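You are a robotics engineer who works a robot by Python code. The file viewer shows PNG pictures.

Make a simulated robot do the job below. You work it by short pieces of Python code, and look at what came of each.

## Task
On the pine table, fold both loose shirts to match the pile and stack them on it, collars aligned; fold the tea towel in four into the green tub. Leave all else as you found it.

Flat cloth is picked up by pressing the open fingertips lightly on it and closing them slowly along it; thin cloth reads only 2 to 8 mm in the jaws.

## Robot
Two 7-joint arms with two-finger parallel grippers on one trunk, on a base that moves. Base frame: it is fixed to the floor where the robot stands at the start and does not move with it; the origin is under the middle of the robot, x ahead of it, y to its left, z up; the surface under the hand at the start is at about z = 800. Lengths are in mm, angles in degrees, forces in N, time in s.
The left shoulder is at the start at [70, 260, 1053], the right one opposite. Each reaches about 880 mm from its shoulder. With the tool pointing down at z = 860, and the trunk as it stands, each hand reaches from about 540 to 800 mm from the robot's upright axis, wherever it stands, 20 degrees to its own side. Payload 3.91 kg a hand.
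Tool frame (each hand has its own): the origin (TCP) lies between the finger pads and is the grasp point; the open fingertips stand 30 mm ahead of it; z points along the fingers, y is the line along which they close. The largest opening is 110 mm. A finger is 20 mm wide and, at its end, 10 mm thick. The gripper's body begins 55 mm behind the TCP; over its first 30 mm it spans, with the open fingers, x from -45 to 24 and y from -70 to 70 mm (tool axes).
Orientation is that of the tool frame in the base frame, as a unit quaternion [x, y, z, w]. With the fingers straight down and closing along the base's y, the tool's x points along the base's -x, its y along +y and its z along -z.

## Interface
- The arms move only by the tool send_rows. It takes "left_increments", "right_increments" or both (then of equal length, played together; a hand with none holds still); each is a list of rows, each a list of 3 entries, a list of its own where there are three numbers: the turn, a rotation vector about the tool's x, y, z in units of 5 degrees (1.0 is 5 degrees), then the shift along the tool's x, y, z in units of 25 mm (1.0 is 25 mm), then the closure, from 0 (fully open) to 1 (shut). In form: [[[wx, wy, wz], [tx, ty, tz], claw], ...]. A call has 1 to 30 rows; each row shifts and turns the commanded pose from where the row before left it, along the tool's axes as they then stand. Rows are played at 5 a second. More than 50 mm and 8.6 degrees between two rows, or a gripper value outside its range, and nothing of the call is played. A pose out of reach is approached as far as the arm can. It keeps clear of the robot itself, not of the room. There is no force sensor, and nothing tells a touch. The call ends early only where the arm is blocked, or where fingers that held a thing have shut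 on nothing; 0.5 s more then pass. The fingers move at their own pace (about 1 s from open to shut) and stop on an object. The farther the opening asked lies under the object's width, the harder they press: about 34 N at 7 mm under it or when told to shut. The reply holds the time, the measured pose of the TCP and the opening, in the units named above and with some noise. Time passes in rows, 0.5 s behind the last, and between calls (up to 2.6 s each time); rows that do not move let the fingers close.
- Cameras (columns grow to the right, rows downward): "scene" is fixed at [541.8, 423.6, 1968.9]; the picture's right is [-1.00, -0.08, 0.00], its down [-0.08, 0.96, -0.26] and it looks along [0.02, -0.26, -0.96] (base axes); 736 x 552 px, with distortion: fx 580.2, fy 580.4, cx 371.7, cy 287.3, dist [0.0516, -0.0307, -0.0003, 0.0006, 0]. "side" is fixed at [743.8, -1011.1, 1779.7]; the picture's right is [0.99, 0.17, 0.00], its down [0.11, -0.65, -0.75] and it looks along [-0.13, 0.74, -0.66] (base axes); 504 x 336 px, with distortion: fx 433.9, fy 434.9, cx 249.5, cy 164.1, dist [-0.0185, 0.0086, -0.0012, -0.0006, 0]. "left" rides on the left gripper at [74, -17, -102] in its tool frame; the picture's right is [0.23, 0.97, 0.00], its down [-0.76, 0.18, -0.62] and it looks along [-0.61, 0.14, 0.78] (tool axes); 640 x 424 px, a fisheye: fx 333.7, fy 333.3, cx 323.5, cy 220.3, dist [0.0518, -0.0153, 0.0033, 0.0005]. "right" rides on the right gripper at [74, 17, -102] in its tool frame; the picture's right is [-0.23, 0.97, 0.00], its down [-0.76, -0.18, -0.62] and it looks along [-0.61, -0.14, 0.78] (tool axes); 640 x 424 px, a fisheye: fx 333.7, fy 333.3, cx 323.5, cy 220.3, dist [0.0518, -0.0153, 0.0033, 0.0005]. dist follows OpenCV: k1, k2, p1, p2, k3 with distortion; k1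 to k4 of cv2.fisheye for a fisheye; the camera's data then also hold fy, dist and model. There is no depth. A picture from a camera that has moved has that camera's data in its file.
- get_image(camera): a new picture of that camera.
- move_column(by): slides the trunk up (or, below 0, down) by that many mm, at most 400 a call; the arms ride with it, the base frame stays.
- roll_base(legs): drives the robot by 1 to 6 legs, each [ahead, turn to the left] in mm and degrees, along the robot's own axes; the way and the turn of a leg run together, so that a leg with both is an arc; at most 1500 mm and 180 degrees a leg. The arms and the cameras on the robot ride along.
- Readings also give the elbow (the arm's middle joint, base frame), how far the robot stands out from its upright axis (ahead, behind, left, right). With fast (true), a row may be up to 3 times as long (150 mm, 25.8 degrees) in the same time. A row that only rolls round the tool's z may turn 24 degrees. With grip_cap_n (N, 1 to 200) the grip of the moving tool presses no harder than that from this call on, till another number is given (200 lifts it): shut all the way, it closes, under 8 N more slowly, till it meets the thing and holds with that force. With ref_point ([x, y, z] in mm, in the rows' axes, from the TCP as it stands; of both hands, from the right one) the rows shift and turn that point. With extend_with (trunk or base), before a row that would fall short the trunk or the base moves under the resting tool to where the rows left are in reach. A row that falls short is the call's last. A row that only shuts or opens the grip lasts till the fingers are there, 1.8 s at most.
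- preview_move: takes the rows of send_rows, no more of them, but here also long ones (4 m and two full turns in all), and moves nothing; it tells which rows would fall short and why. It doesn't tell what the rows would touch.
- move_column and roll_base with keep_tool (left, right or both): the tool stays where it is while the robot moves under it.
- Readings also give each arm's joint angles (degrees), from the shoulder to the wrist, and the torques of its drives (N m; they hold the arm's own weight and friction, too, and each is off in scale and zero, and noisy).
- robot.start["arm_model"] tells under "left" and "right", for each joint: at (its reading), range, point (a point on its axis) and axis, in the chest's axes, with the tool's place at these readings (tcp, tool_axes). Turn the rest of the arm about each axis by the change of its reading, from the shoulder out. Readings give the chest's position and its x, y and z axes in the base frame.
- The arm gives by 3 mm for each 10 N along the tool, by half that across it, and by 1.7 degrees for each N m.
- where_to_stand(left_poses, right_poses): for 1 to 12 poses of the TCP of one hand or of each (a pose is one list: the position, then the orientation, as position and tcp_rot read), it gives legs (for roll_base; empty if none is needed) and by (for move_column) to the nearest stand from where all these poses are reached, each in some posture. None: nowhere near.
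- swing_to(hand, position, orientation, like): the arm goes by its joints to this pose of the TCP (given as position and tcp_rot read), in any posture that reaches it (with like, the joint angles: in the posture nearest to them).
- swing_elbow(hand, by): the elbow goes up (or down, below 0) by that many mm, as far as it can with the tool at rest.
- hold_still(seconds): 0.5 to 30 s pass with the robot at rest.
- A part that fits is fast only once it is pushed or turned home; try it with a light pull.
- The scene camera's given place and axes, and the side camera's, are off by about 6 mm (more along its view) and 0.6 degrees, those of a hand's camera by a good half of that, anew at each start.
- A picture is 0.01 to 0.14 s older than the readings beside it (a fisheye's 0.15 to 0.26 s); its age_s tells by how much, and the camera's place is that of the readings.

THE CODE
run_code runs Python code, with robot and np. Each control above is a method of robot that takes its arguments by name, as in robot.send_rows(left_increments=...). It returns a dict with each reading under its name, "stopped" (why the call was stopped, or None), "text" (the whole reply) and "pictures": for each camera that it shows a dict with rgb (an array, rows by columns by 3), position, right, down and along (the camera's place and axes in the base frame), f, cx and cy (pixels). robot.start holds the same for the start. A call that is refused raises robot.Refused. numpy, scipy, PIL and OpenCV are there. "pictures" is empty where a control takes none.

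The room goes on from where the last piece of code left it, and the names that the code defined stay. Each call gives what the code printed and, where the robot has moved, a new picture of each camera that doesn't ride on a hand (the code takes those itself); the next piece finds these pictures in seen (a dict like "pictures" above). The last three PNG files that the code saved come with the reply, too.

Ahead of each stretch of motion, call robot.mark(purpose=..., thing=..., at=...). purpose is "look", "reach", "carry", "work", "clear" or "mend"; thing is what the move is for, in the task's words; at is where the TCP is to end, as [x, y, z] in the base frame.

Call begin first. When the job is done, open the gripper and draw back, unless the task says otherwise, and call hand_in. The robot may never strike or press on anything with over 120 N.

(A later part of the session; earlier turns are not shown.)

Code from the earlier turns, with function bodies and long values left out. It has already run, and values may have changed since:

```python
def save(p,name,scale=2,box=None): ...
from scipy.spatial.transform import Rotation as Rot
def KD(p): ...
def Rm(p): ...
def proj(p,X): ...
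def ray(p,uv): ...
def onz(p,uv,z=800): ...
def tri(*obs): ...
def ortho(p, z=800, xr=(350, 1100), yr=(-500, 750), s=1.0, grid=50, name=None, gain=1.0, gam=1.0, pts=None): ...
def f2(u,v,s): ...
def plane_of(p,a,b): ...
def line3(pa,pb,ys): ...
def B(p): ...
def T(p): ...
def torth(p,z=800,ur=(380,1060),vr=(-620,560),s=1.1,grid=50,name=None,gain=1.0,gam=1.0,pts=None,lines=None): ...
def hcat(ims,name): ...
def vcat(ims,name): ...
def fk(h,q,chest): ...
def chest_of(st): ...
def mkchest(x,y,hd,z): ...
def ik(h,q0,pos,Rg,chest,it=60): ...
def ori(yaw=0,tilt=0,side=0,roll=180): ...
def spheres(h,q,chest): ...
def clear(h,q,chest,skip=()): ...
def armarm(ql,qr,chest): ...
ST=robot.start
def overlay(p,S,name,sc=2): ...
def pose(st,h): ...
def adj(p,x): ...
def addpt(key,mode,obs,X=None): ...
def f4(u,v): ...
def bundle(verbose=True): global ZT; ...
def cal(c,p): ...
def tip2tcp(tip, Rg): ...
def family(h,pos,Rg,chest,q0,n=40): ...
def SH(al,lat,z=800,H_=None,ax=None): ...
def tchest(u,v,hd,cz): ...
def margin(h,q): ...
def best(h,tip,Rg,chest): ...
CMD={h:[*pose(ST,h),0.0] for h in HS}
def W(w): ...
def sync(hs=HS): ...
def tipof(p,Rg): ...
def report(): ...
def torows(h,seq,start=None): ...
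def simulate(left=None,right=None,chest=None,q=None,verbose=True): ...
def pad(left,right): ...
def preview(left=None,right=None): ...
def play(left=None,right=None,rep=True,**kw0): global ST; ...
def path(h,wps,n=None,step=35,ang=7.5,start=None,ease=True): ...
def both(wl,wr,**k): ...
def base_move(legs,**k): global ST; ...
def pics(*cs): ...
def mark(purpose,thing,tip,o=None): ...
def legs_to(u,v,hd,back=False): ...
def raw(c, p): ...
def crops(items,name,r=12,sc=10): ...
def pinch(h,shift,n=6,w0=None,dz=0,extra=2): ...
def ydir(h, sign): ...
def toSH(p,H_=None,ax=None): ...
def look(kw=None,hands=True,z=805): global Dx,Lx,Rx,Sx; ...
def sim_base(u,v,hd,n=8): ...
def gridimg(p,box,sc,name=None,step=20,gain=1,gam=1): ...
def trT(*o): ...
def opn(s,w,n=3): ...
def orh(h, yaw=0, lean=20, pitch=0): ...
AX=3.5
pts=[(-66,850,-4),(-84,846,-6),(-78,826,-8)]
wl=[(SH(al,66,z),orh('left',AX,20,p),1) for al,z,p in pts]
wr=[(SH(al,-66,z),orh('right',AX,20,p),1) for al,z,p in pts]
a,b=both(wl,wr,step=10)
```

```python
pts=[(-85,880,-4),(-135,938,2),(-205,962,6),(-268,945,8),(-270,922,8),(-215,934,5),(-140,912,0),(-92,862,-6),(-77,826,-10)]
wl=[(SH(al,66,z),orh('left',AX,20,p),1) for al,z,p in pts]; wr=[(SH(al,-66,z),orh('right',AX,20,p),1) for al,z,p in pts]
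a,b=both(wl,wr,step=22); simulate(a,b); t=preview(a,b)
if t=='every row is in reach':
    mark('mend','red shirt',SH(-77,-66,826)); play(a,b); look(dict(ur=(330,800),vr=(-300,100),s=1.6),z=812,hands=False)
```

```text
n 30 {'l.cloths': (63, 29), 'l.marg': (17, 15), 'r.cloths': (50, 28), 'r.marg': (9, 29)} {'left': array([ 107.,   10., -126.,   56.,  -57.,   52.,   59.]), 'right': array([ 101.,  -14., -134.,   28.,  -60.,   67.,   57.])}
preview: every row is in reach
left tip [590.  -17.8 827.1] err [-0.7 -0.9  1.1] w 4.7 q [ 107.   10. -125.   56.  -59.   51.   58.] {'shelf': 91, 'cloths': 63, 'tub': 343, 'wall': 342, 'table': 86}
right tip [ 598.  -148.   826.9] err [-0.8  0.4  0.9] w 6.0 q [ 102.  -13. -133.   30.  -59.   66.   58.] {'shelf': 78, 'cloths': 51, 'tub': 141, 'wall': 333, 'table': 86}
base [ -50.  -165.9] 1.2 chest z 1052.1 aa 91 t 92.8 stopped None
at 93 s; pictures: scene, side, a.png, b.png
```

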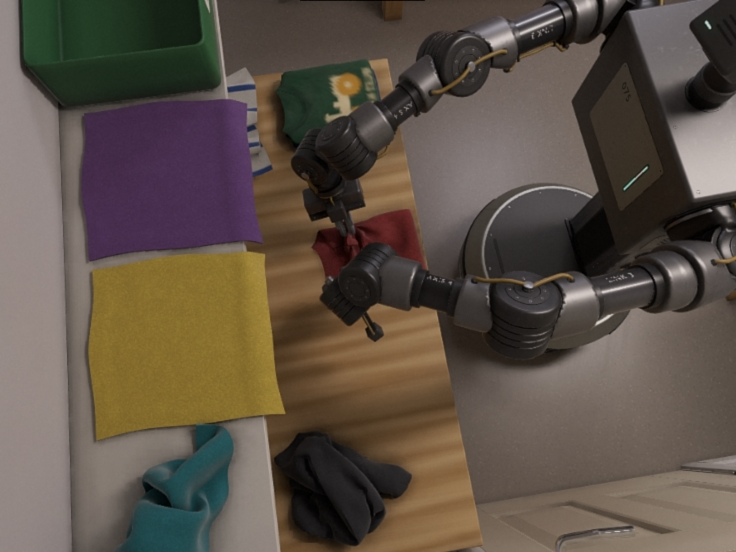

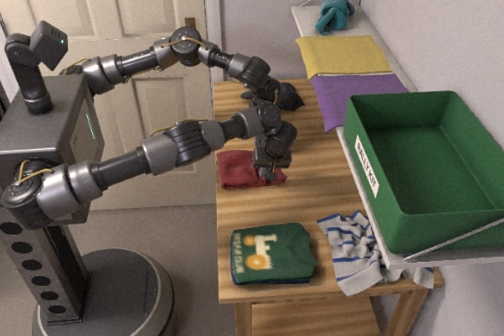

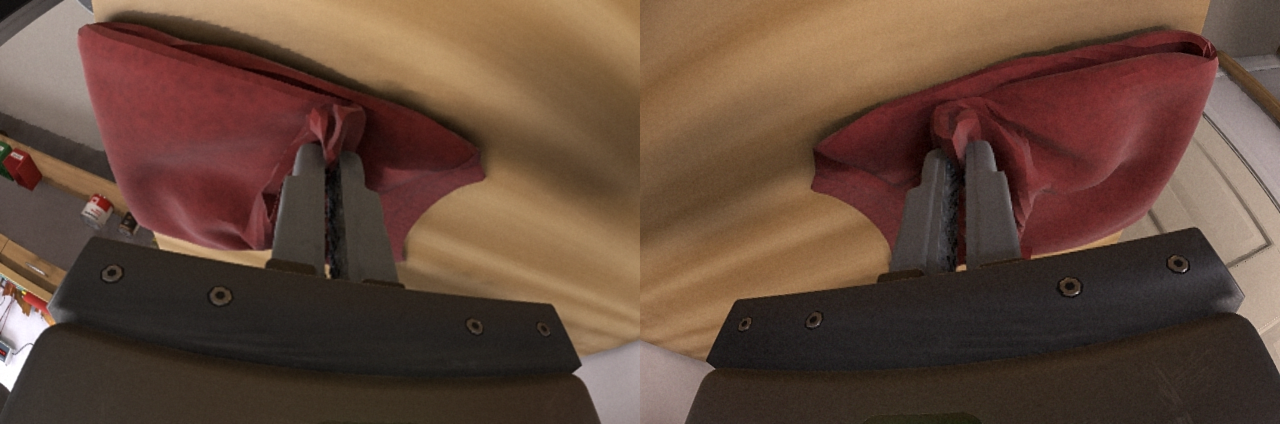

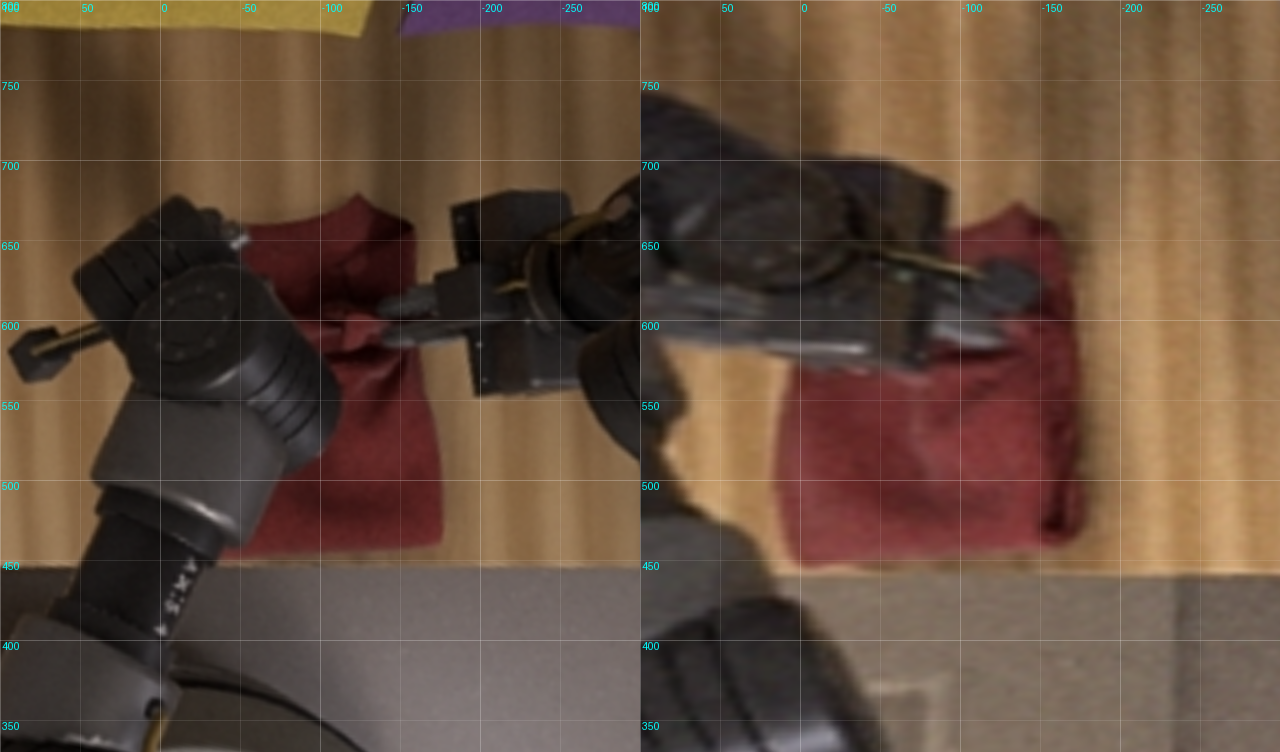

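```python
a=opn(CMD['left'],24);b=opn(CMD['right'],24)
pts=[(-72,856,-8,24),(-100,872,-2,20),(-128,858,5,14)]
wl=[(SH(al,64,z),orh('left',AX,20,p),W(w)) for al,z,p,w in pts]; wr=[(SH(al,-64,z),orh('right',AX,20,p),W(w)) for al,z,p,w in pts]
a+=path('left',wl,n=7,start=a[-1]); b+=path('right',wr,n=7,start=b[-1]); simulate(a,b)
mark('clear','red shirt',SH(-128,-64,858)); play(a,b); look(dict(ur=(330,800),vr=(-300,100),s=1.6),z=820,hands=False)
hcat([gridimg(Lx,(80,30,540,280),1.55,gain=1.4),gridimg(Rx,(100,30,560,280),1.55,gain=1.4)],'c.png')
```

```text
n 10 {'l.cloths': (52, 4), 'l.marg': (21, 3), 'r.shelf': (68, 4), 'r.cloths': (39, 4), 'r.marg': (9, 0)} {'left': array([ 111.,   26., -110.,   92.,  -57.,   21.,   73.]), 'right': array([100.,   8., -90.,  76., -73.,  13.,  68.])}
left tip [539.2 -23.  858.9] err [-0.8 -1.   0.9] w 15.6 q [ 113.   26. -113.   93.  -54.   21.   75.] {'shelf': 189, 'cloths': 161, 'tub': 365, 'wall': 420, 'table': 123}
right tip [ 546.6 -149.2  859.2] err [-1.2  0.5  1.2] w 13.0 q [ 106.    8. -101.   79.  -63.   18.   74.] {'shelf': 177, 'cloths': 147, 'tub': 209, 'wall': 411, 'table': 124}
base [ -50.  -165.9] 1.2 chest z 1052.3 aa 87 t 100.5 stopped None
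at 101 s; pictures: scene, side, a.png, b.png, c.png
```

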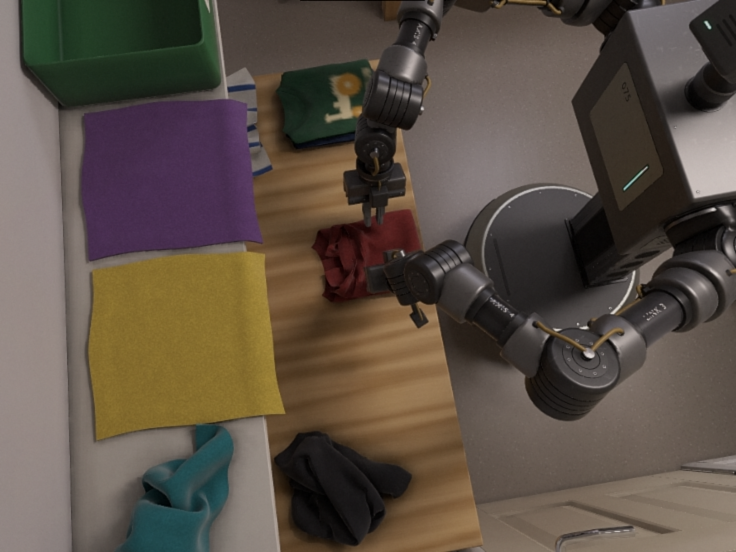

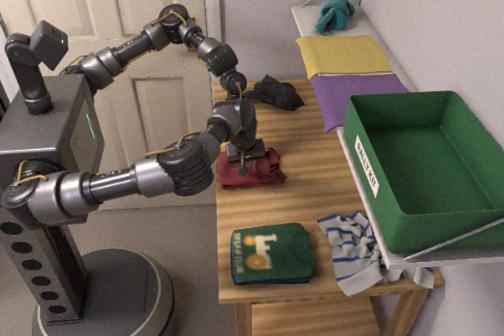

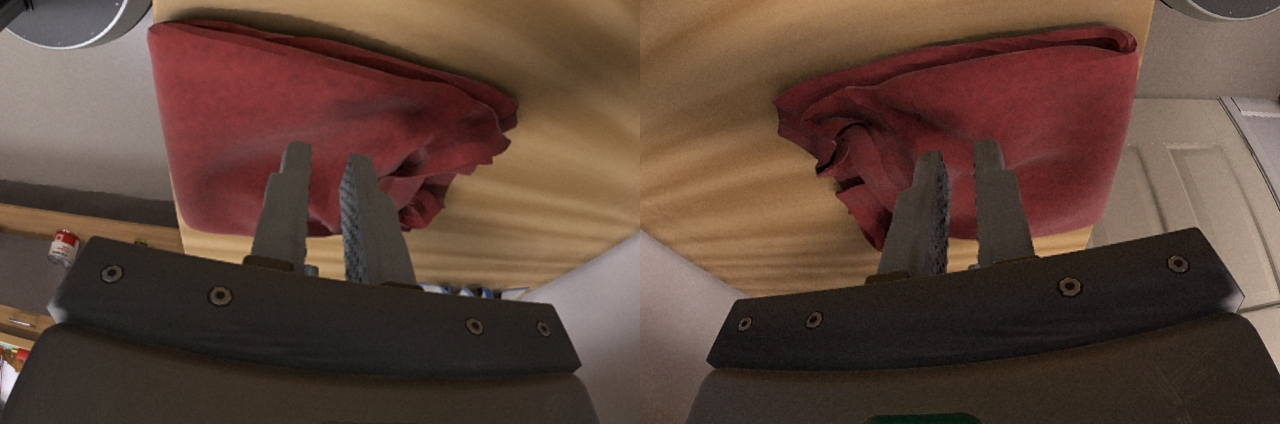

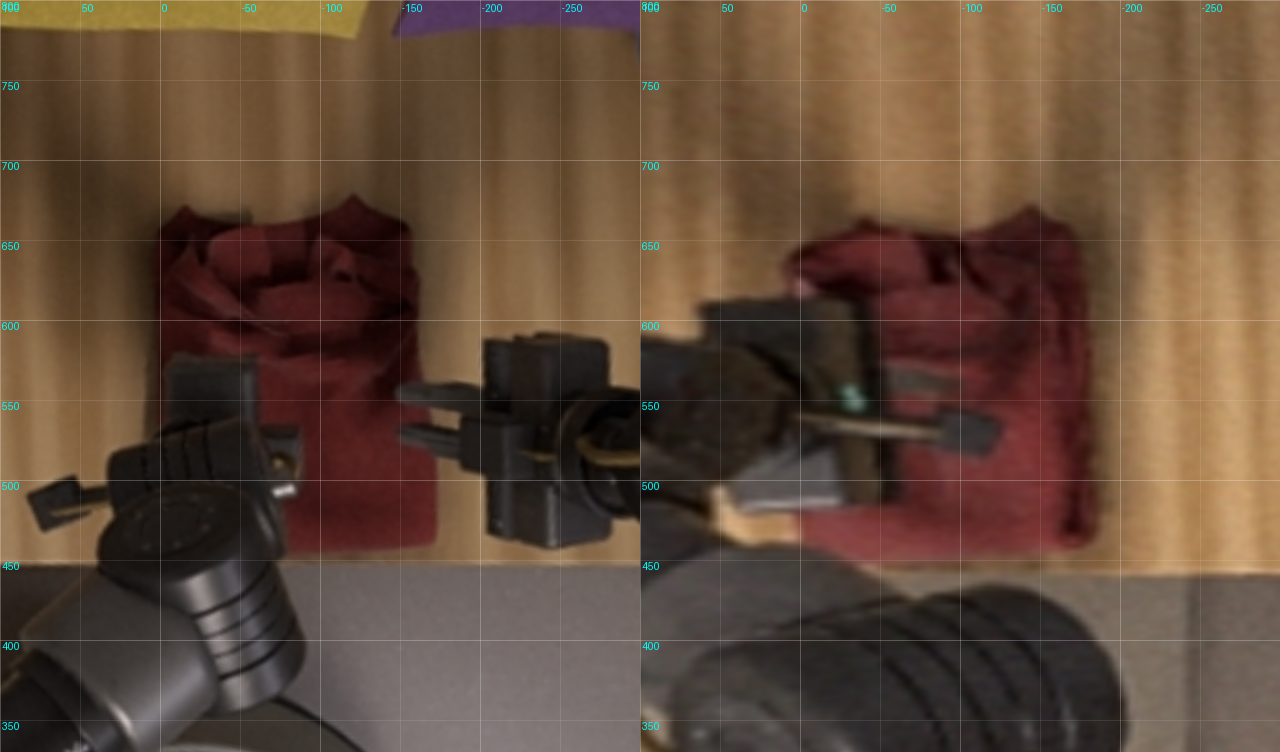

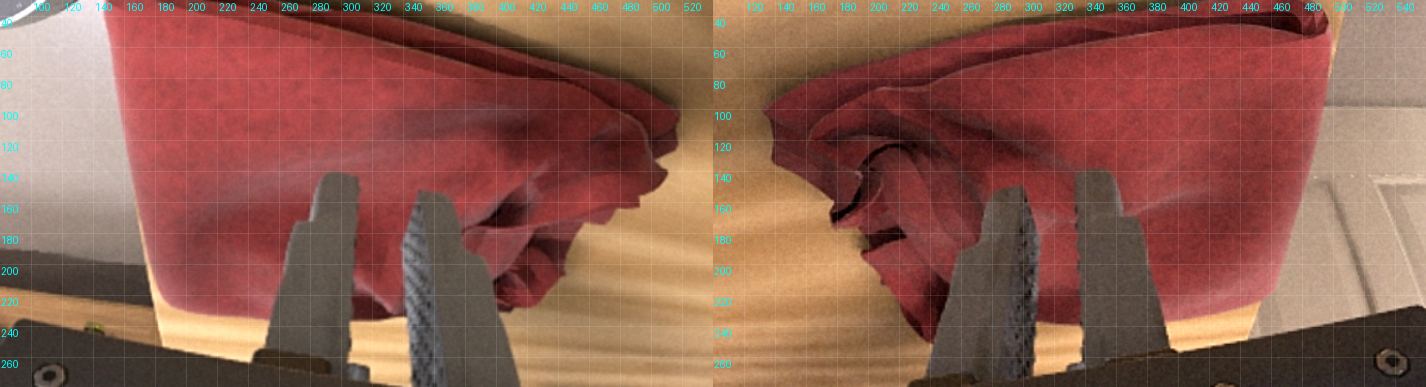

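```python
pts=[(-112,52,838,5),(-92,48,828,5),(-62,50,820,3),(-38,52,818,0),(-34,52,842,0),(-60,56,866,3)]
wl=[(SH(al,l,z),orh('left',AX,20,p),None) for al,l,z,p in pts]; wr=[(SH(al,-l,z),orh('right',AX,20,p),None) for al,l,z,p in pts]
a,b=both(wl,wr,step=11); simulate(a,b); t=preview(a,b)
if t=='every row is in reach':
    mark('work','red shirt',SH(-38,-52,818)); play(a,b); look(dict(ur=(330,800),vr=(-300,100),s=1.6),z=820,hands=False)
    hcat([gridimg(Lx,(80,0,540,280),1.55,gain=1.4),gridimg(Rx,(100,0,560,280),1.55,gain=1.4)],'c.png')
```

```text
n 19 {'l.cloths': (48, 13), 'l.marg': (23, 12), 'r.shelf': (65, 13), 'r.cloths': (36, 14), 'r.marg': (7, 12), 'aa': (56, 6)} {'left': array([ 111.,   16., -118.,   68.,  -55.,   35.,   64.]), 'right': array([ 104.,   -6., -105.,   41.,  -71.,   33.,   51.])}
preview: every row is in reach
left tip [607.7 -26.9 867.2] err [-0.6 -1.2  1.2] w 12.5 q [ 111.   16. -116.   68.  -57.   34.   63.] {'shelf': 110, 'cloths': 80, 'tub': 330, 'wall': 347, 'table': 134}
right tip [ 614.7 -137.4  867.6] err [-0.5  0.3  1.6] w 13.0 q [ 107.   -4. -112.   47.  -63.   37.   59.] {'shelf': 97, 'cloths': 66, 'tub': 153, 'wall': 339, 'table': 134}
base [ -50.  -165.9] 1.2 chest z 1052.0 aa 70 t 104.8 stopped None
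at 105 s; pictures: scene, side, a.png, b.png, c.png
```

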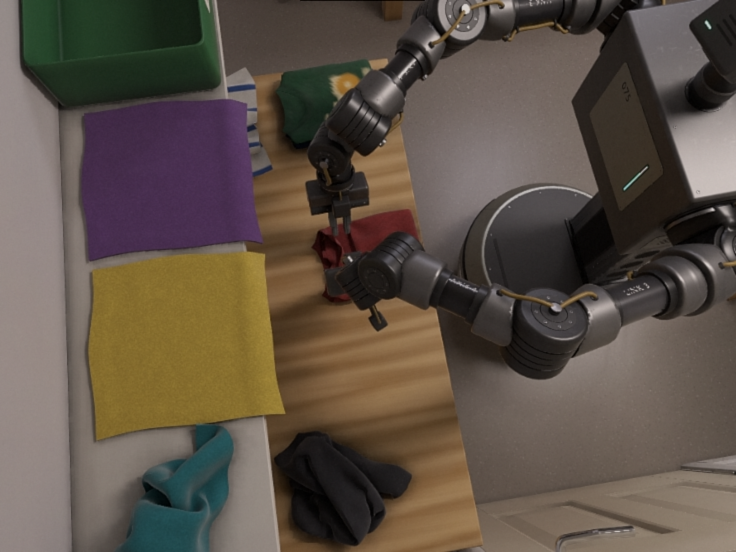

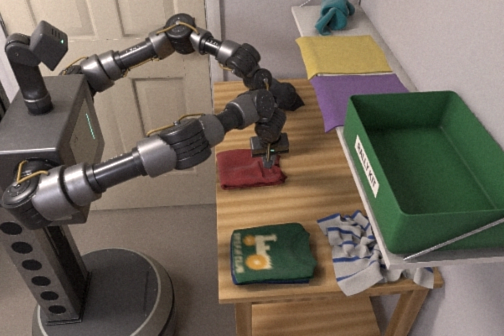

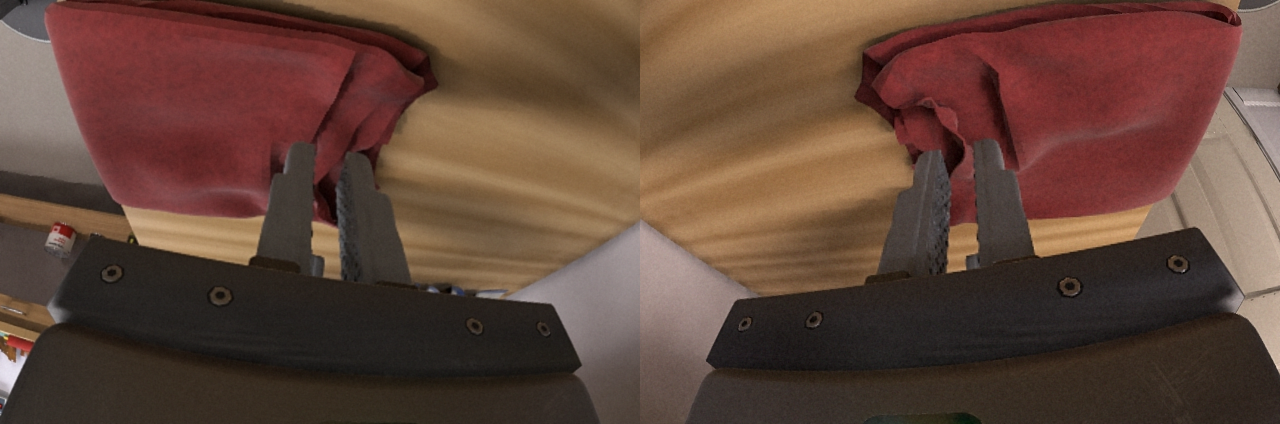

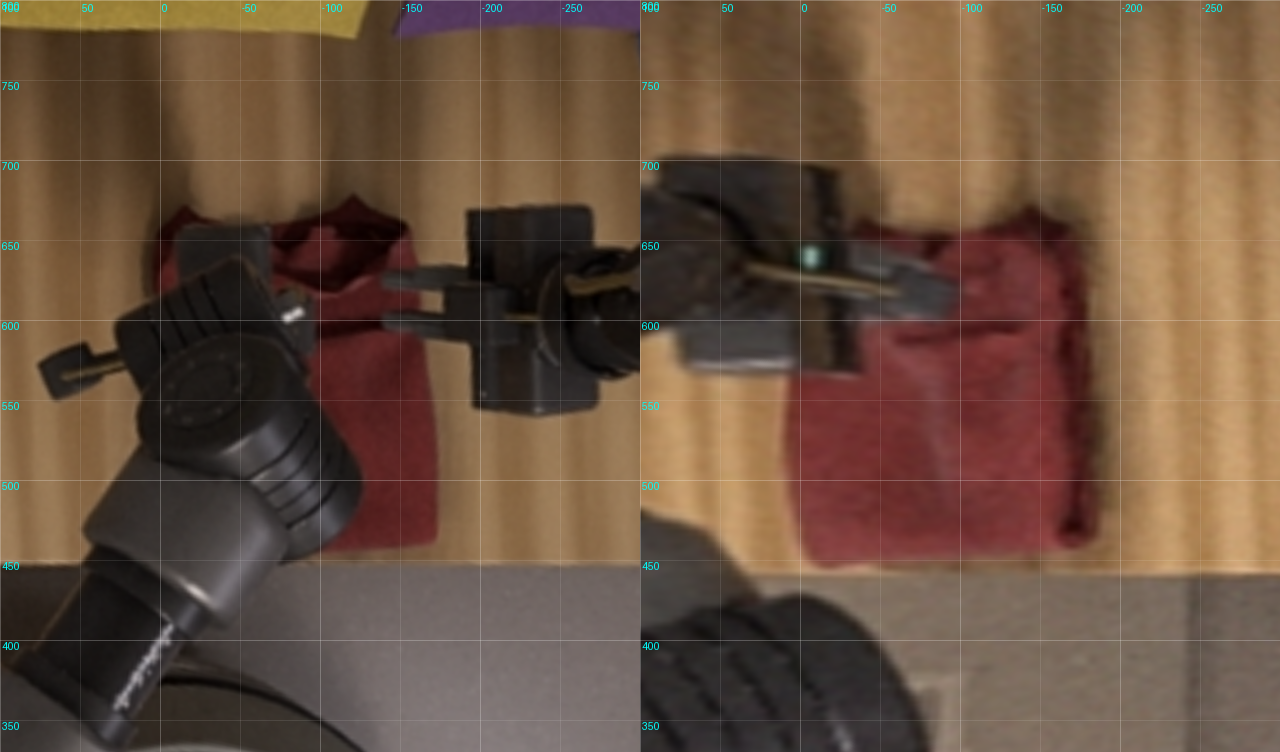

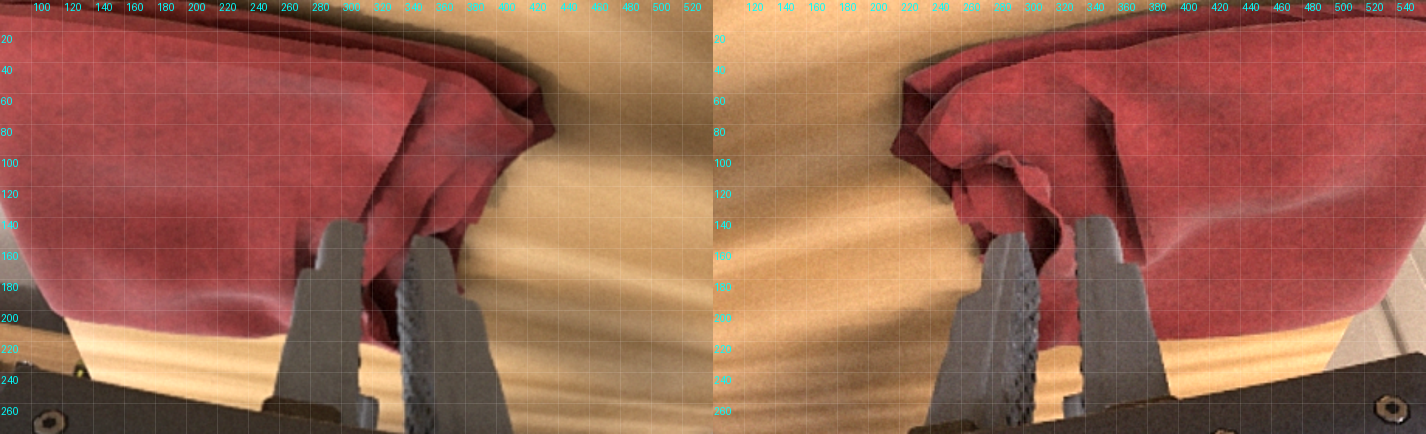

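```python
def tcp_at(tip,Rg): return B(tip)-30*Rg[:,2]
def fam_show(h,tip,Rg,ch,seeds):
    for q0 in seeds:
        F=family(h,tcp_at(tip,Rg),Rg,ch,q0,14)
        if F:
            q=max(F,key=lambda q:margin(h,q).min()); c=clear(h,q,ch)
            print('   ',len(F),np.round(q),'m',round(margin(h,q).min()),'elb',np.round(T(fk(h,q,ch)[0][3])),c['table'],c['shelf']); return q
    print('    none')
for bu,cz in((-50,1053),(-150,1053),(-150,950),(-220,1053)):
    ch=tchest(bu,-168,1.2,cz); print(bu,cz)
    for tip,tilt,roll in(((438,-90,812),80,90),((438,-230,812),80,90),((438,-230,812),80,270),((520,-300,1030),10,180),((670,-443,1030),45,270),((532,-443,852),65,270)):
        print('  ',tip,tilt,roll,end=''); fam_show('right',tip,ori(0,tilt,0,roll),ch,[[100,15,-100,110,-40,-40,20+roll-180],[60,15,-60,110,-20,-60,roll-180]])
```

```text
-50 1053
   (438, -90, 812) 80 90    none
   (438, -230, 812) 80 90    none
   (438, -230, 812) 80 270    none
   (520, -300, 1030) 10 180    8 [ 141.   11. -127.   90.  -62.   40.  -13.] m 20 elb [ 277. -468. 1334.] 294 168
   (670, -443, 1030) 45 270    10 [ 129.   34. -119.   92.  -59.   -6.   59.] m 25 elb [ 295. -608. 1250.] 233 91
   (532, -443, 852) 65 270    8 [ 113.   40. -136.  135.  -49.  -72.   82.] m 9 elb [ 319. -645. 1154.] 20 302
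-150 1053
   (438, -90, 812) 80 90    15 [  78.   -3. -113.  100.   -2. -105. -155.] m 10 elb [ 290. -372.  962.] 73 408
   (438, -230, 812) 80 90    16 [  87.   13. -126.  119.   -4. -105. -142.] m 10 elb [ 299. -480. 1018.] 73 386
   (438, -230, 812) 80 270    16 [  87.   13. -126.  118.   -4. -105.   38.] m 10 elb [ 299. -480. 1018.] 73 386
   (520, -300, 1030) 10 180    6 [ 129.   -1. -134.   52.  -73.   49.  -39.] m 11 elb [ 232. -389. 1274.] 294 168
   (670, -443, 1030) 45 270    19 [ 120.   23. -119.   60.  -54.    3.   43.] m 28 elb [ 247. -541. 1219.] 233 91
   (532, -443, 852) 65 270    18 [ 36.  32. -19. 115. -48. -69. -10.] m 29 elb [ 143. -616.  806.] 20 302
-150 950
   (438, -90, 812) 80 90    9 [  75.    0.  -89.  107.  -16. -109. -165.] m 6 elb [ 290. -391.  852.] 73 432
   (438, -230, 812) 80 90    15 [  71.   22.  -83.  127.  -24. -106. -163.] m 9 elb [ 271. -532.  834.] 73 432
   (438, -230, 812) 80 270    15 [  87.   21. -107.  127.    3. -106.   13.] m 9 elb [ 291. -525.  920.] 73 420
   (520, -300, 1030) 10 180    none
   (670, -443, 1030) 45 270    19 [ 126.   14. -122.   41.  -60.   18.   35.] m 24 elb [ 238. -486. 1156.] 233 91
   (532, -443, 852) 65 270    13 [ 110.   47. -106.  117.  -55.  -49.   60.] m 27 elb [ 197. -677. 1037.] 20 302
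-220 1053
   (438, -90, 812) 80 90    14 [  79.   -2. -109.   89.  -10.  -92. -151.] m 21 elb [ 222. -377.  968.] 73 432
   (438, -230, 812) 80 90    15 [  88.   15. -122.  107.  -11.  -92. -139.] m 23 elb [ 229. -488. 1022.] 73 432
   (438, -230, 812) 80 270    15 [  88.   14. -122.  107.  -11.  -92.   41.] m 23 elb [ 229. -488. 1022.] 73 432
   (520, -300, 1030) 10 180    none
   (670, -443, 1030) 45 270    4 [ 109.    3. -142.   14.  -42.   36.   41.] m 5 elb [ 222. -418. 1152.] 233 91
   (532, -443, 852) 65 270    18 [ 52.  39. -43. 100. -32. -59.  -8.] m 44 elb [ 115. -642.  879.] 20 302
at 105 s; pictures: none, as the robot has not moved
```

```python
pts=[(-105,56,845,3),(-120,56,825,0),(-120,56,812,0)]
wl=[(SH(al,l,z),orh('left',AX,20,p),None) for al,l,z,p in pts]; wr=[(SH(al,-l,z),orh('right',AX,20,p),None) for al,l,z,p in pts]
a,b=both(wl,wr,step=14); simulate(a,b)
mark('reach','red shirt',SH(-120,-56,812)); play(a,b)
```

```text
n 8 {'l.marg': (27, 0), 'r.marg': (20, 0)} {'left': array([ 106.,   22., -113.,   85.,  -55.,   24.,   70.]), 'right': array([ 101.,    4., -104.,   68.,  -63.,   24.,   68.])}
left tip [547.5 -30.2 813.9] err [-0.8 -0.8  1.9] w 12.5 q [ 107.   22. -114.   85.  -55.   25.   71.] {'shelf': 171, 'cloths': 141, 'tub': 365, 'wall': 402, 'table': 83}
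right tip [ 554.1 -140.8  813.3] err [-1.1  0.3  1.3] w 13.0 q [ 101.    4. -103.   69.  -63.   23.   68.] {'shelf': 159, 'cloths': 130, 'tub': 188, 'wall': 394, 'table': 82}
base [ -50.  -165.9] 1.2 chest z 1052.9 aa 71 t 106.8 stopped None
at 107 s; pictures: scene, side
```

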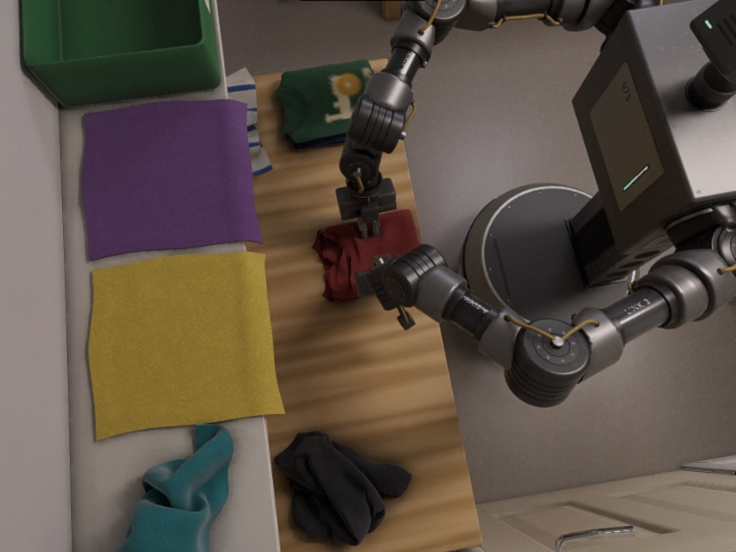

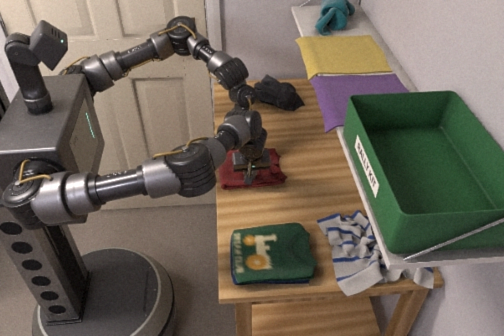

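```python
c0=SH(-120,0)
def at(al,lat,z,c,ax): return SH(al,lat,z,c[:2],ax)
c1=c0+[-62,-12,0]
a=path('left',[(SH(-120,56,809.5),orh('left',AX),None)],n=2); b=path('right',[(SH(-120,-56,809.5),orh('right',AX),None)],n=2)
a+=path('left',[(at(0,56,809.5,c1,0),orh('left',0),None)],n=8,start=a[-1]); b+=path('right',[(at(0,-56,809.5,c1,0),orh('right',0),None)],n=8,start=b[-1])
simulate(a,b); mark('carry','red shirt',at(0,-56,809.5,c1,0)); play(a,b); look(dict(ur=(330,800),vr=(-300,100),s=1.6),z=812,hands=False)
```

```text
n 10 {'l.marg': (30, 0), 'r.marg': (20, 6)} {'left': array([ 107.,   26., -111.,   99.,  -54.,   19.,   76.]), 'right': array([ 99.,  12., -98.,  91., -64.,  12.,  84.])}
left tip [489.3 -42.6 811. ] err [-0.6 -1.3  1.5] w 12.5 q [ 108.   26. -112.  100.  -54.   18.   77.] {'shelf': 227, 'cloths': 197, 'tub': 388, 'wall': 459, 'table': 81}
right tip [ 489.4 -153.5  810.8] err [-0.4 -0.1  1.3] w 13.0 q [ 99.  12. -97.  91. -65.  12.  84.] {'shelf': 220, 'cloths': 190, 'tub': 236, 'wall': 459, 'table': 80}
base [ -50.  -165.9] 1.2 chest z 1051.9 aa 70 t 109.3 stopped None
at 109 s; pictures: scene, side, a.png, b.png
```

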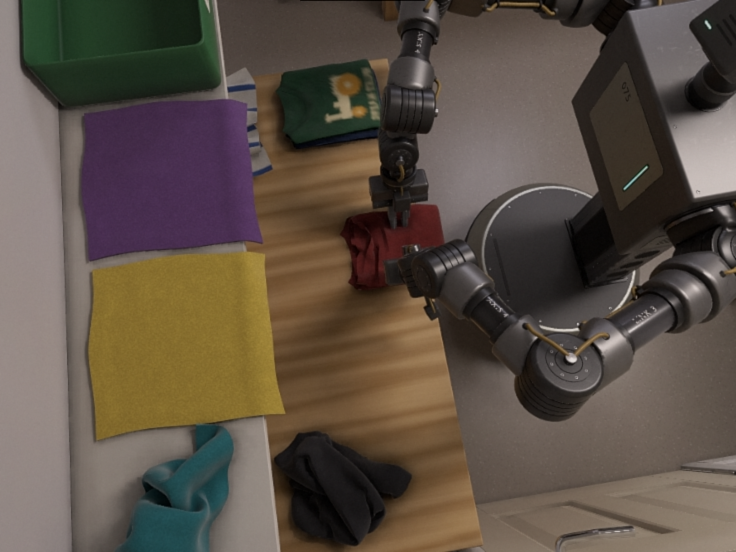

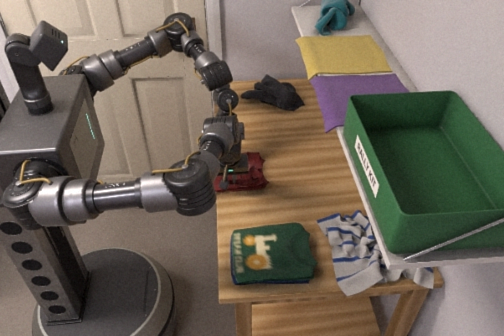

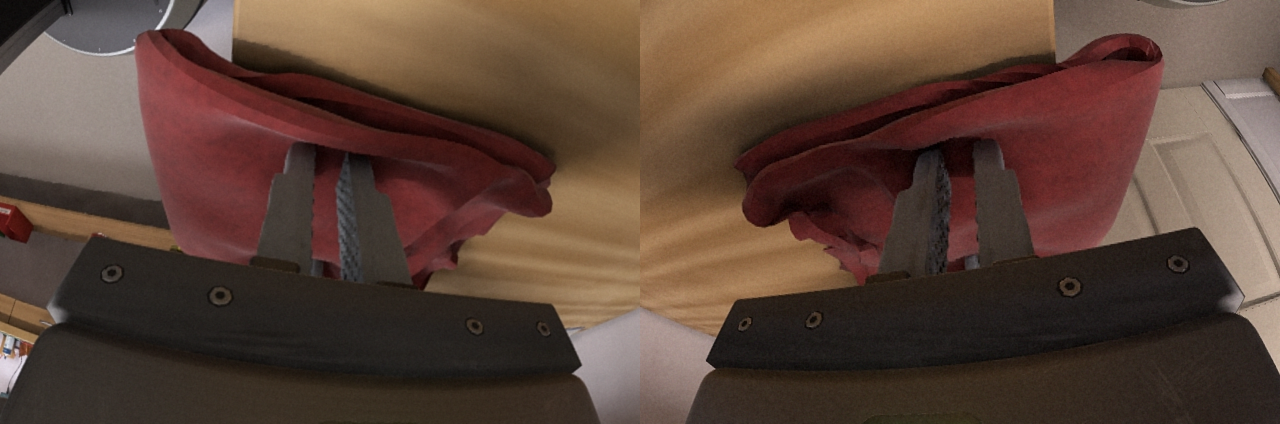

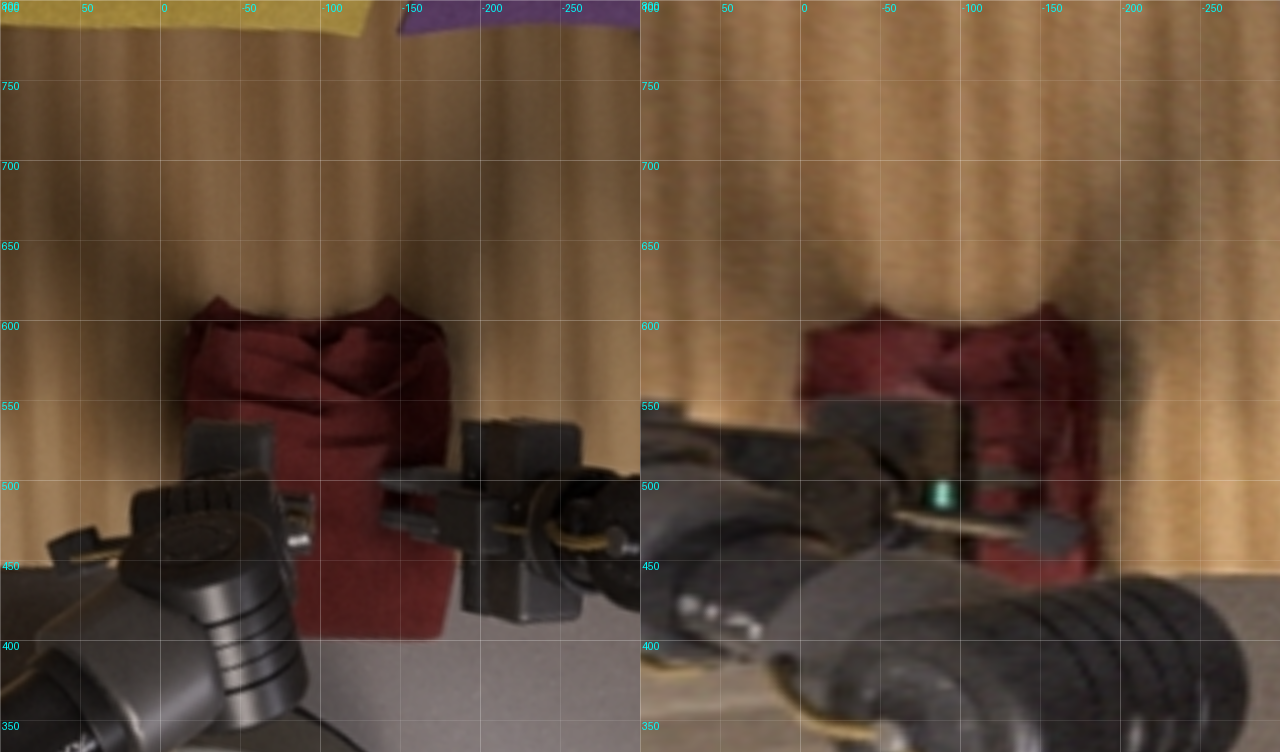

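```python
def tip2tcp(tip,Rg):
    # fingertip reference; the lowest-corner offset fades out as the tool's x axis gets level
    return B(tip)-30*Rg[:,2]-10*Rg[:,0]*(-np.sign(Rg[2,0]))*np.clip(abs(Rg[2,0])/0.1,0,1)
def tipof(p,Rg): return T(p+30*Rg[:,2]+10*Rg[:,0]*(-np.sign(Rg[2,0]))*np.clip(abs(Rg[2,0])/0.1,0,1))
a,b=both([((489,-38,850),orh('left',0),None),((490,60,900),orh('left',0,25,0),W(30))],[((489,-156,850),orh('right',0),None),((490,-150,885),orh('right',0,12,15),W(40))])
simulate(a,b); mark('clear','red shirt',(490,-150,885)); play(a,b,rep=False)
mark('reach','red shirt',(340,-97,812)); base_move([[-135,0]])
og=ori(0,85,0,270)
b=path('right',[((350,-125,865),ori(0,50,0,270),W(60)),((362,-97,815),og,W(66))]); simulate(None,b); t=preview(None,b)
if t=='every row is in reach':
    play(None,b); look(dict(ur=(330,800),vr=(-300,100),s=1.6),z=812,hands=False)
```

```text
n 6 {'l.marg': (25, 5), 'r.marg': (12, 5)} {'left': array([ 118.,   40., -112.,   99.,  -59.,   33.,   66.]), 'right': array([111.,   7., -96.,  99., -72.,   4.,  94.])}
left tip [354.4  55.5 901.5] err [0. 0. 0.] w 30.7 q [ 118.   40. -112.   99.  -59.   33.   66.] {'shelf': 332, 'cloths': 303, 'tub': 516, 'wall': 594, 'table': 173}
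right tip [ 354.8 -152.5  887. ] err [0. 0. 0.] w 40.0 q [112.   7. -98.  99. -70.   4.  94.] {'shelf': 360, 'cloths': 331, 'tub': 406, 'wall': 622, 'table': 177}
base [-186.7 -171.8] 1.4 chest z 1053.3 aa 164 t 113.0 stopped None
n 12 {'r.marg': (2, 4), 'r.ok': (-85, 11)} {'left': array([ 118.,   40., -112.,   99.,  -59.,   33.,   66.]), 'right': array([  96.,  -17., -125.,  100.,  -82.,  -72.,  124.])}
preview: right hand would fall short: row 7, 8, 9, 10, 11, 12 (row 7: the arm would meet the robot's body; short by 5.0 mm and 4.0 degrees; another posture of the arm reaches the last pose; with extend_with the robot looks for a place from which the rows are in reach)
at 113 s; pictures: scene, side
```

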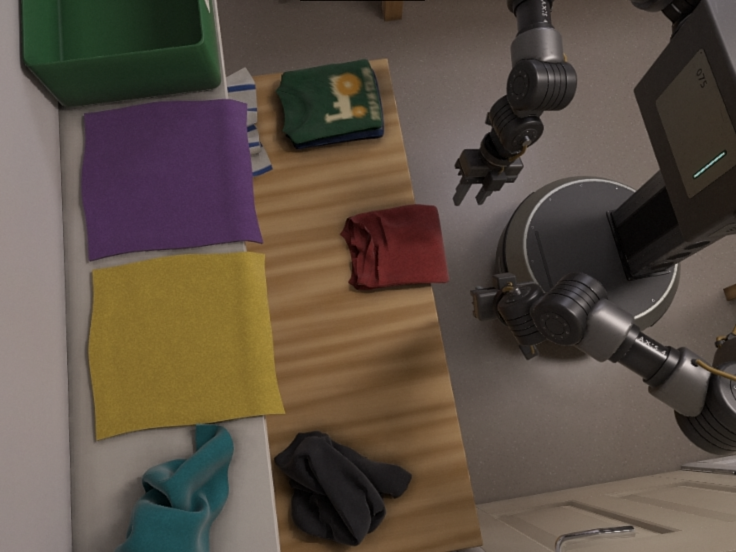

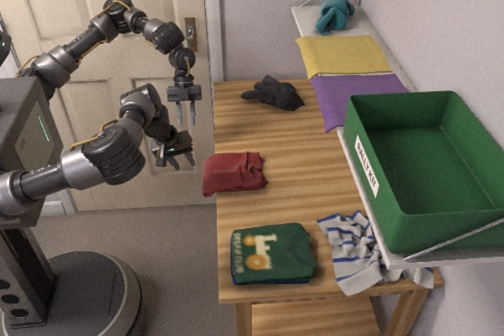

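```python
look(dict(ur=(330,800),vr=(-300,100),s=1.6),z=812,hands=False)
ch=chest_of(ST)
def flip_path(start,vp=-97,vt=-443):
    wp=[((438,vp,812),ori(0,85,0,270),1)]
    s=path('right',wp,start=start)
    wp=[((450,vp,860),ori(0,72,0,270),1),((490,vp-5,950),ori(0,45,0,270),1),((520,vp-30,1015),ori(0,22,0,270),1),((530,-230,1035),ori(0,12,0,215),1),((545,-330,1045),ori(0,12,0,145),1),((590,-420,1045),ori(0,25,0,90),1),((640,vt,1030),ori(0,42,0,90),1),((610,vt,950),ori(0,52,0,90),1),((530,vt,858),ori(0,65,0,90),1)]
    return s+path('right',wp,start=s[-1])
for tilt in(85,75):
  og=ori(0,tilt,0,270); p=tip2tcp((372,-97,815),og)
  F=family('right',p,og,ch,[79,-2,-109,89,-10,-92,30],20)
  for q in F[::2]:
    print(tilt,np.round(q),'elb',np.round(T(fk('right',q,ch)[0][3])),end='  ')
    simulate(None,flip_path([p,og,0.4]),q={'left':np.array(ST['left_joint angles']),'right':q})
```

```text
85 [  85.  -10. -131.  103.   21. -113.   21.] elb [ 255. -332. 1005.]  n 53 {'r.table': (27, 52), 'r.marg': (2, 13), 'r.ok': (-45, 38)} {'left': array([ 118.,   40., -112.,   99.,  -59.,   33.,   66.]), 'right': array([  80.,   49.,  -87.,  109.,  -33.,  -57., -153.])}
85 [  82.   -7. -124.  104.    7. -113.   27.] elb [ 256. -347.  986.]  n 53 {'r.table': (27, 52), 'r.marg': (2, 13), 'r.ok': (-45, 38)} {'left': array([ 118.,   40., -112.,   99.,  -59.,   33.,   66.]), 'right': array([  87.,   48.,  -97.,  109.,  -31.,  -56., -148.])}
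85 [  78.   -5. -116.  104.   -9. -113.   35.] elb [ 254. -361.  962.]  n 53 {'r.table': (27, 52), 'r.marg': (2, 13), 'r.ok': (-45, 38)} {'left': array([ 118.,   40., -112.,   99.,  -59.,   33.,   66.]), 'right': array([  87.,   48.,  -97.,  109.,  -31.,  -56., -148.])}
75 [  88.  -12. -136.  104.   56. -113.   -7.] elb [ 254. -320. 1021.]  n 53 {'r.table': (27, 52), 'r.marg': (2, 13), 'r.ok': (-45, 38)} {'left': array([ 118.,   40., -112.,   99.,  -59.,   33.,   66.]), 'right': array([  87.,   48.,  -97.,  109.,  -31.,  -56., -148.])}
75 [  86.   -9. -129.  105.   44. -111.   -2.] elb [ 257. -340. 1006.]  n 53 {'r.table': (27, 52), 'r.marg': (2, 13), 'r.ok': (-45, 38)} {'left': array([ 118.,   40., -112.,   99.,  -59.,   33.,   66.]), 'right': array([  80.,   49.,  -87.,  109.,  -33.,  -57., -153.])}
75 [  82.   -5. -121.  106.   28. -110.    5.] elb [ 259. -362.  984.]  n 53 {'r.table': (27, 52), 'r.marg': (2, 13), 'r.ok': (-45, 38)} {'left': array([ 118.,   40., -112.,   99.,  -59.,   33.,   66.]), 'right': array([  80.,   49.,  -87.,  109.,  -33.,  -57., -153.])}
75 [  78.   -2. -113.  106.   12. -109.   12.] elb [ 256. -378.  961.]  n 53 {'r.table': (27, 52), 'r.marg': (2, 13), 'r.ok': (-45, 38)} {'left': array([ 118.,   40., -112.,   99.,  -59.,   33.,   66.]), 'right': array([  80.,   49.,  -87.,  109.,  -33.,  -57., -153.])}
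75 [  73.   -1. -105.  107.   -4. -109.   19.] elb [ 250. -388.  936.]  n 53 {'r.table': (27, 52), 'r.marg': (2, 13), 'r.ok': (-45, 38)} {'left': array([ 118.,   40., -112.,   99.,  -59.,   33.,   66.]), 'right': array([  80.,   49.,  -87.,  109.,  -33.,  -57., -153.])}
75 [  68.    0.  -97.  106.  -20. -109.   27.] elb [ 241. -391.  910.]  n 53 {'r.table': (27, 52), 'r.marg': (2, 19), 'r.ok': (-45, 38)} {'left': array([ 118.,   40., -112.,   99.,  -59.,   33.,   66.]), 'right': array([  80.,   49.,  -87.,  109.,  -33.,  -57., -153.])}
75 [  63.   -0.  -89.  105.  -36. -110.   33.] elb [ 229. -389.  883.]  n 53 {'r.table': (27, 52), 'r.marg': (2, 11), 'r.ok': (-45, 38)} {'left': array([ 118.,   40., -112.,   99.,  -59.,   33.,   66.]), 'right': array([  87.,   48.,  -97.,  109.,  -31.,  -56., -148.])}
75 [  58.   -2.  -80.  104.  -52. -112.   40.] elb [ 213. -380.  857.]  n 53 {'r.table': (27, 52), 'r.marg': (2, 11), 'r.ok': (-45, 38)} {'left': array([ 118.,   40., -112.,   99.,  -59.,   33.,   66.]), 'right': array([  80.,   49.,  -87.,  109.,  -33.,  -57., -153.])}
at 113 s; pictures: a.png, b.png
```

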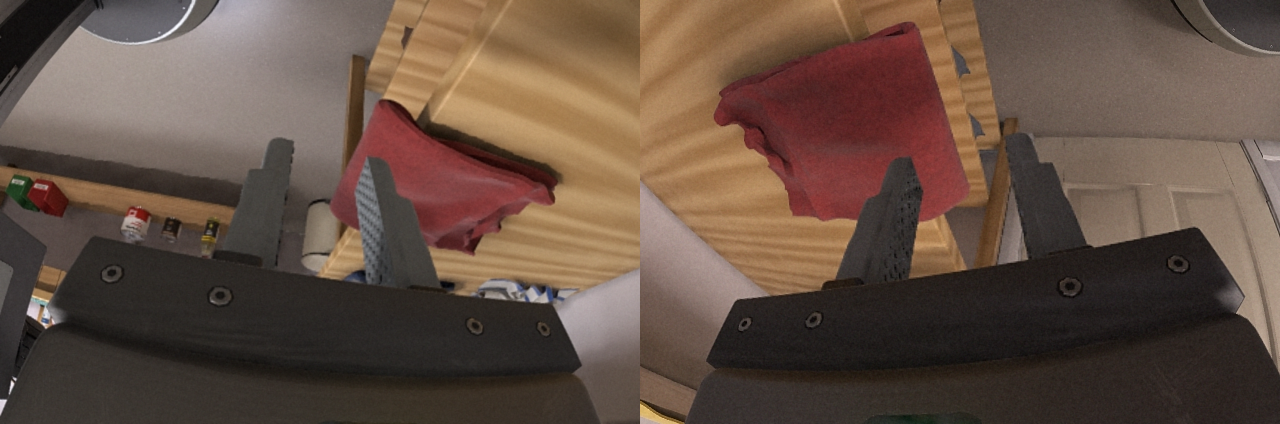

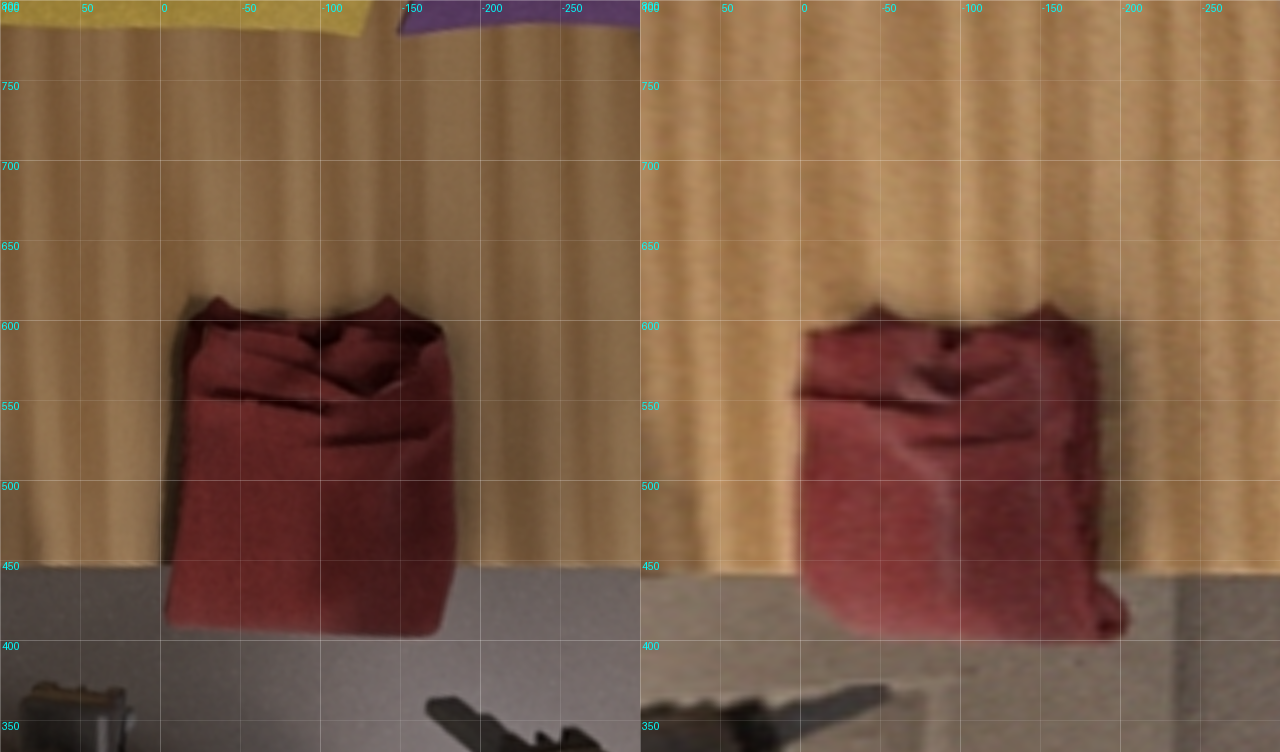

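```python
def opk(tilt,roll,off,yaw=0): return ori(yaw,tilt,0,roll)@Rot.from_euler('y',off,degrees=True).as_matrix()
for off in(10,-10): print(off,T(opk(85,270,off)[:,2]*100))
def P_(h,tip,Rg,c): return (B(tip)-30*Rg[:,2],Rg,c)
def pathc(h,wps,**k):
    # waypoints give the fingertips' centre (no corner offset)
    return path(h,[(tipof(B(t)-30*Rg[:,2],Rg),Rg,c) for t,Rg,c in wps],**k)
OFF=10 if T(opk(85,270,10)[:,2])[1]>0 else -10
def flip_wp(vp=-95,vt=-443):
    return [((440,vp,865),opk(72,270,OFF),1),((445,vp-10,955),opk(48,270,OFF),1),((445,vp-40,1035),opk(25,270,OFF),1),((445,-230,1060),opk(14,215,OFF),1),((460,-330,1062),opk(14,145,OFF),1),((520,-420,1062),opk(28,90,OFF),1),((600,vt,1050),opk(45,90,OFF),1)]
og=opk(82,270,OFF); p=B((375,-106,803))-30*og[:,2]
F=family('right',p,og,ch,[79,-2,-109,89,-10,-92,30],20)
for q in F[::2]:
    print(np.round(q),'elb',np.round(T(fk('right',q,ch)[0][3])),end='  ')
    s=pathc('right',[((437,-95,803),og,1)],start=[p,og,1]); s+=pathc('right',flip_wp()+[((640,-443,1030),opk(48,90,OFF),1),((610,-443,950),opk(55,90,OFF),1),((525,-443,858),opk(65,90,OFF),1)],start=s[-1])
    simulate(None,s,q={'left':np.array(ST['left_joint angles']),'right':q})
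```

```text
10 [ 98.1 -17.4  -8.6]
-10 [98.1 17.4 -8.6]
[  93.  -11. -145.  109.   37. -104.   21.] elb [ 258. -329. 1048.]  code5:58: RuntimeWarning: divide by zero encountered in scalar divide
  dq=np.degrees(dq); dq*=min(1,15/np.abs(dq).max())
n 54 {'r.marg': (2, 13), 'r.ok': (-173, 53)} {'left': array([ 118.,   40., -112.,   99.,  -59.,   33.,   66.]), 'right': array([  95.,  -15., -133.,    4.,  -80.,    2., -133.])}
[  91.   -8. -139.  109.   24. -103.   27.] elb [ 262. -348. 1037.]  n 54 {'r.marg': (2, 12), 'r.ok': (-173, 53)} {'left': array([ 118.,   40., -112.,   99.,  -59.,   33.,   66.]), 'right': array([  95.,  -15., -133.,    4.,  -80.,    2., -133.])}
[  88.   -4. -131.  110.    8. -103.   35.] elb [ 265. -369. 1021.]  n 54 {'r.marg': (2, 19), 'r.ok': (-173, 53)} {'left': array([ 118.,   40., -112.,   99.,  -59.,   33.,   66.]), 'right': array([  95.,  -15., -133.,    4.,  -80.,    2., -133.])}
[  84.   -2. -123.  110.   -8. -103.   42.] elb [ 265. -384. 1000.]  n 54 {'r.marg': (2, 14), 'r.ok': (-173, 53)} {'left': array([ 118.,   40., -112.,   99.,  -59.,   33.,   66.]), 'right': array([  95.,  -15., -133.,    4.,  -80.,    2., -133.])}
[  80.    0. -116.  109.  -25. -103.   49.] elb [ 262. -395.  976.]  n 54 {'r.marg': (2, 13), 'r.ok': (-173, 53)} {'left': array([ 118.,   40., -112.,   99.,  -59.,   33.,   66.]), 'right': array([  95.,  -13., -118.,    4.,  -81.,  -13., -138.])}
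[  75.    1. -108.  108.  -41. -104.   57.] elb [ 256. -400.  949.]  n 54 {'r.table': (29, 53), 'r.marg': (2, 19), 'r.ok': (-114, 18)} {'left': array([ 118.,   40., -112.,   99.,  -59.,   33.,   66.]), 'right': array([  98.,   37., -110.,  107.,  -58.,  -62., -112.])}
[  70.    2.  -99.  107.  -57. -106.   63.] elb [ 246. -401.  920.]  n 54 {'r.marg': (2, 13), 'r.ok': (-173, 53)} {'left': array([ 118.,   40., -112.,   99.,  -59.,   33.,   66.]), 'right': array([  95.,  -15., -133.,    4.,  -80.,    2., -133.])}
[  64.    1.  -91.  106.  -72. -109.   70.] elb [ 232. -397.  888.]  n 54 {'r.marg': (2, 14), 'r.ok': (-173, 53)} {'left': array([ 118.,   40., -112.,   99.,  -59.,   33.,   66.]), 'right': array([  95.,  -15., -133.,    4.,  -80.,    2., -133.])}
at 113 s; pictures: none, as the robot has not moved
```

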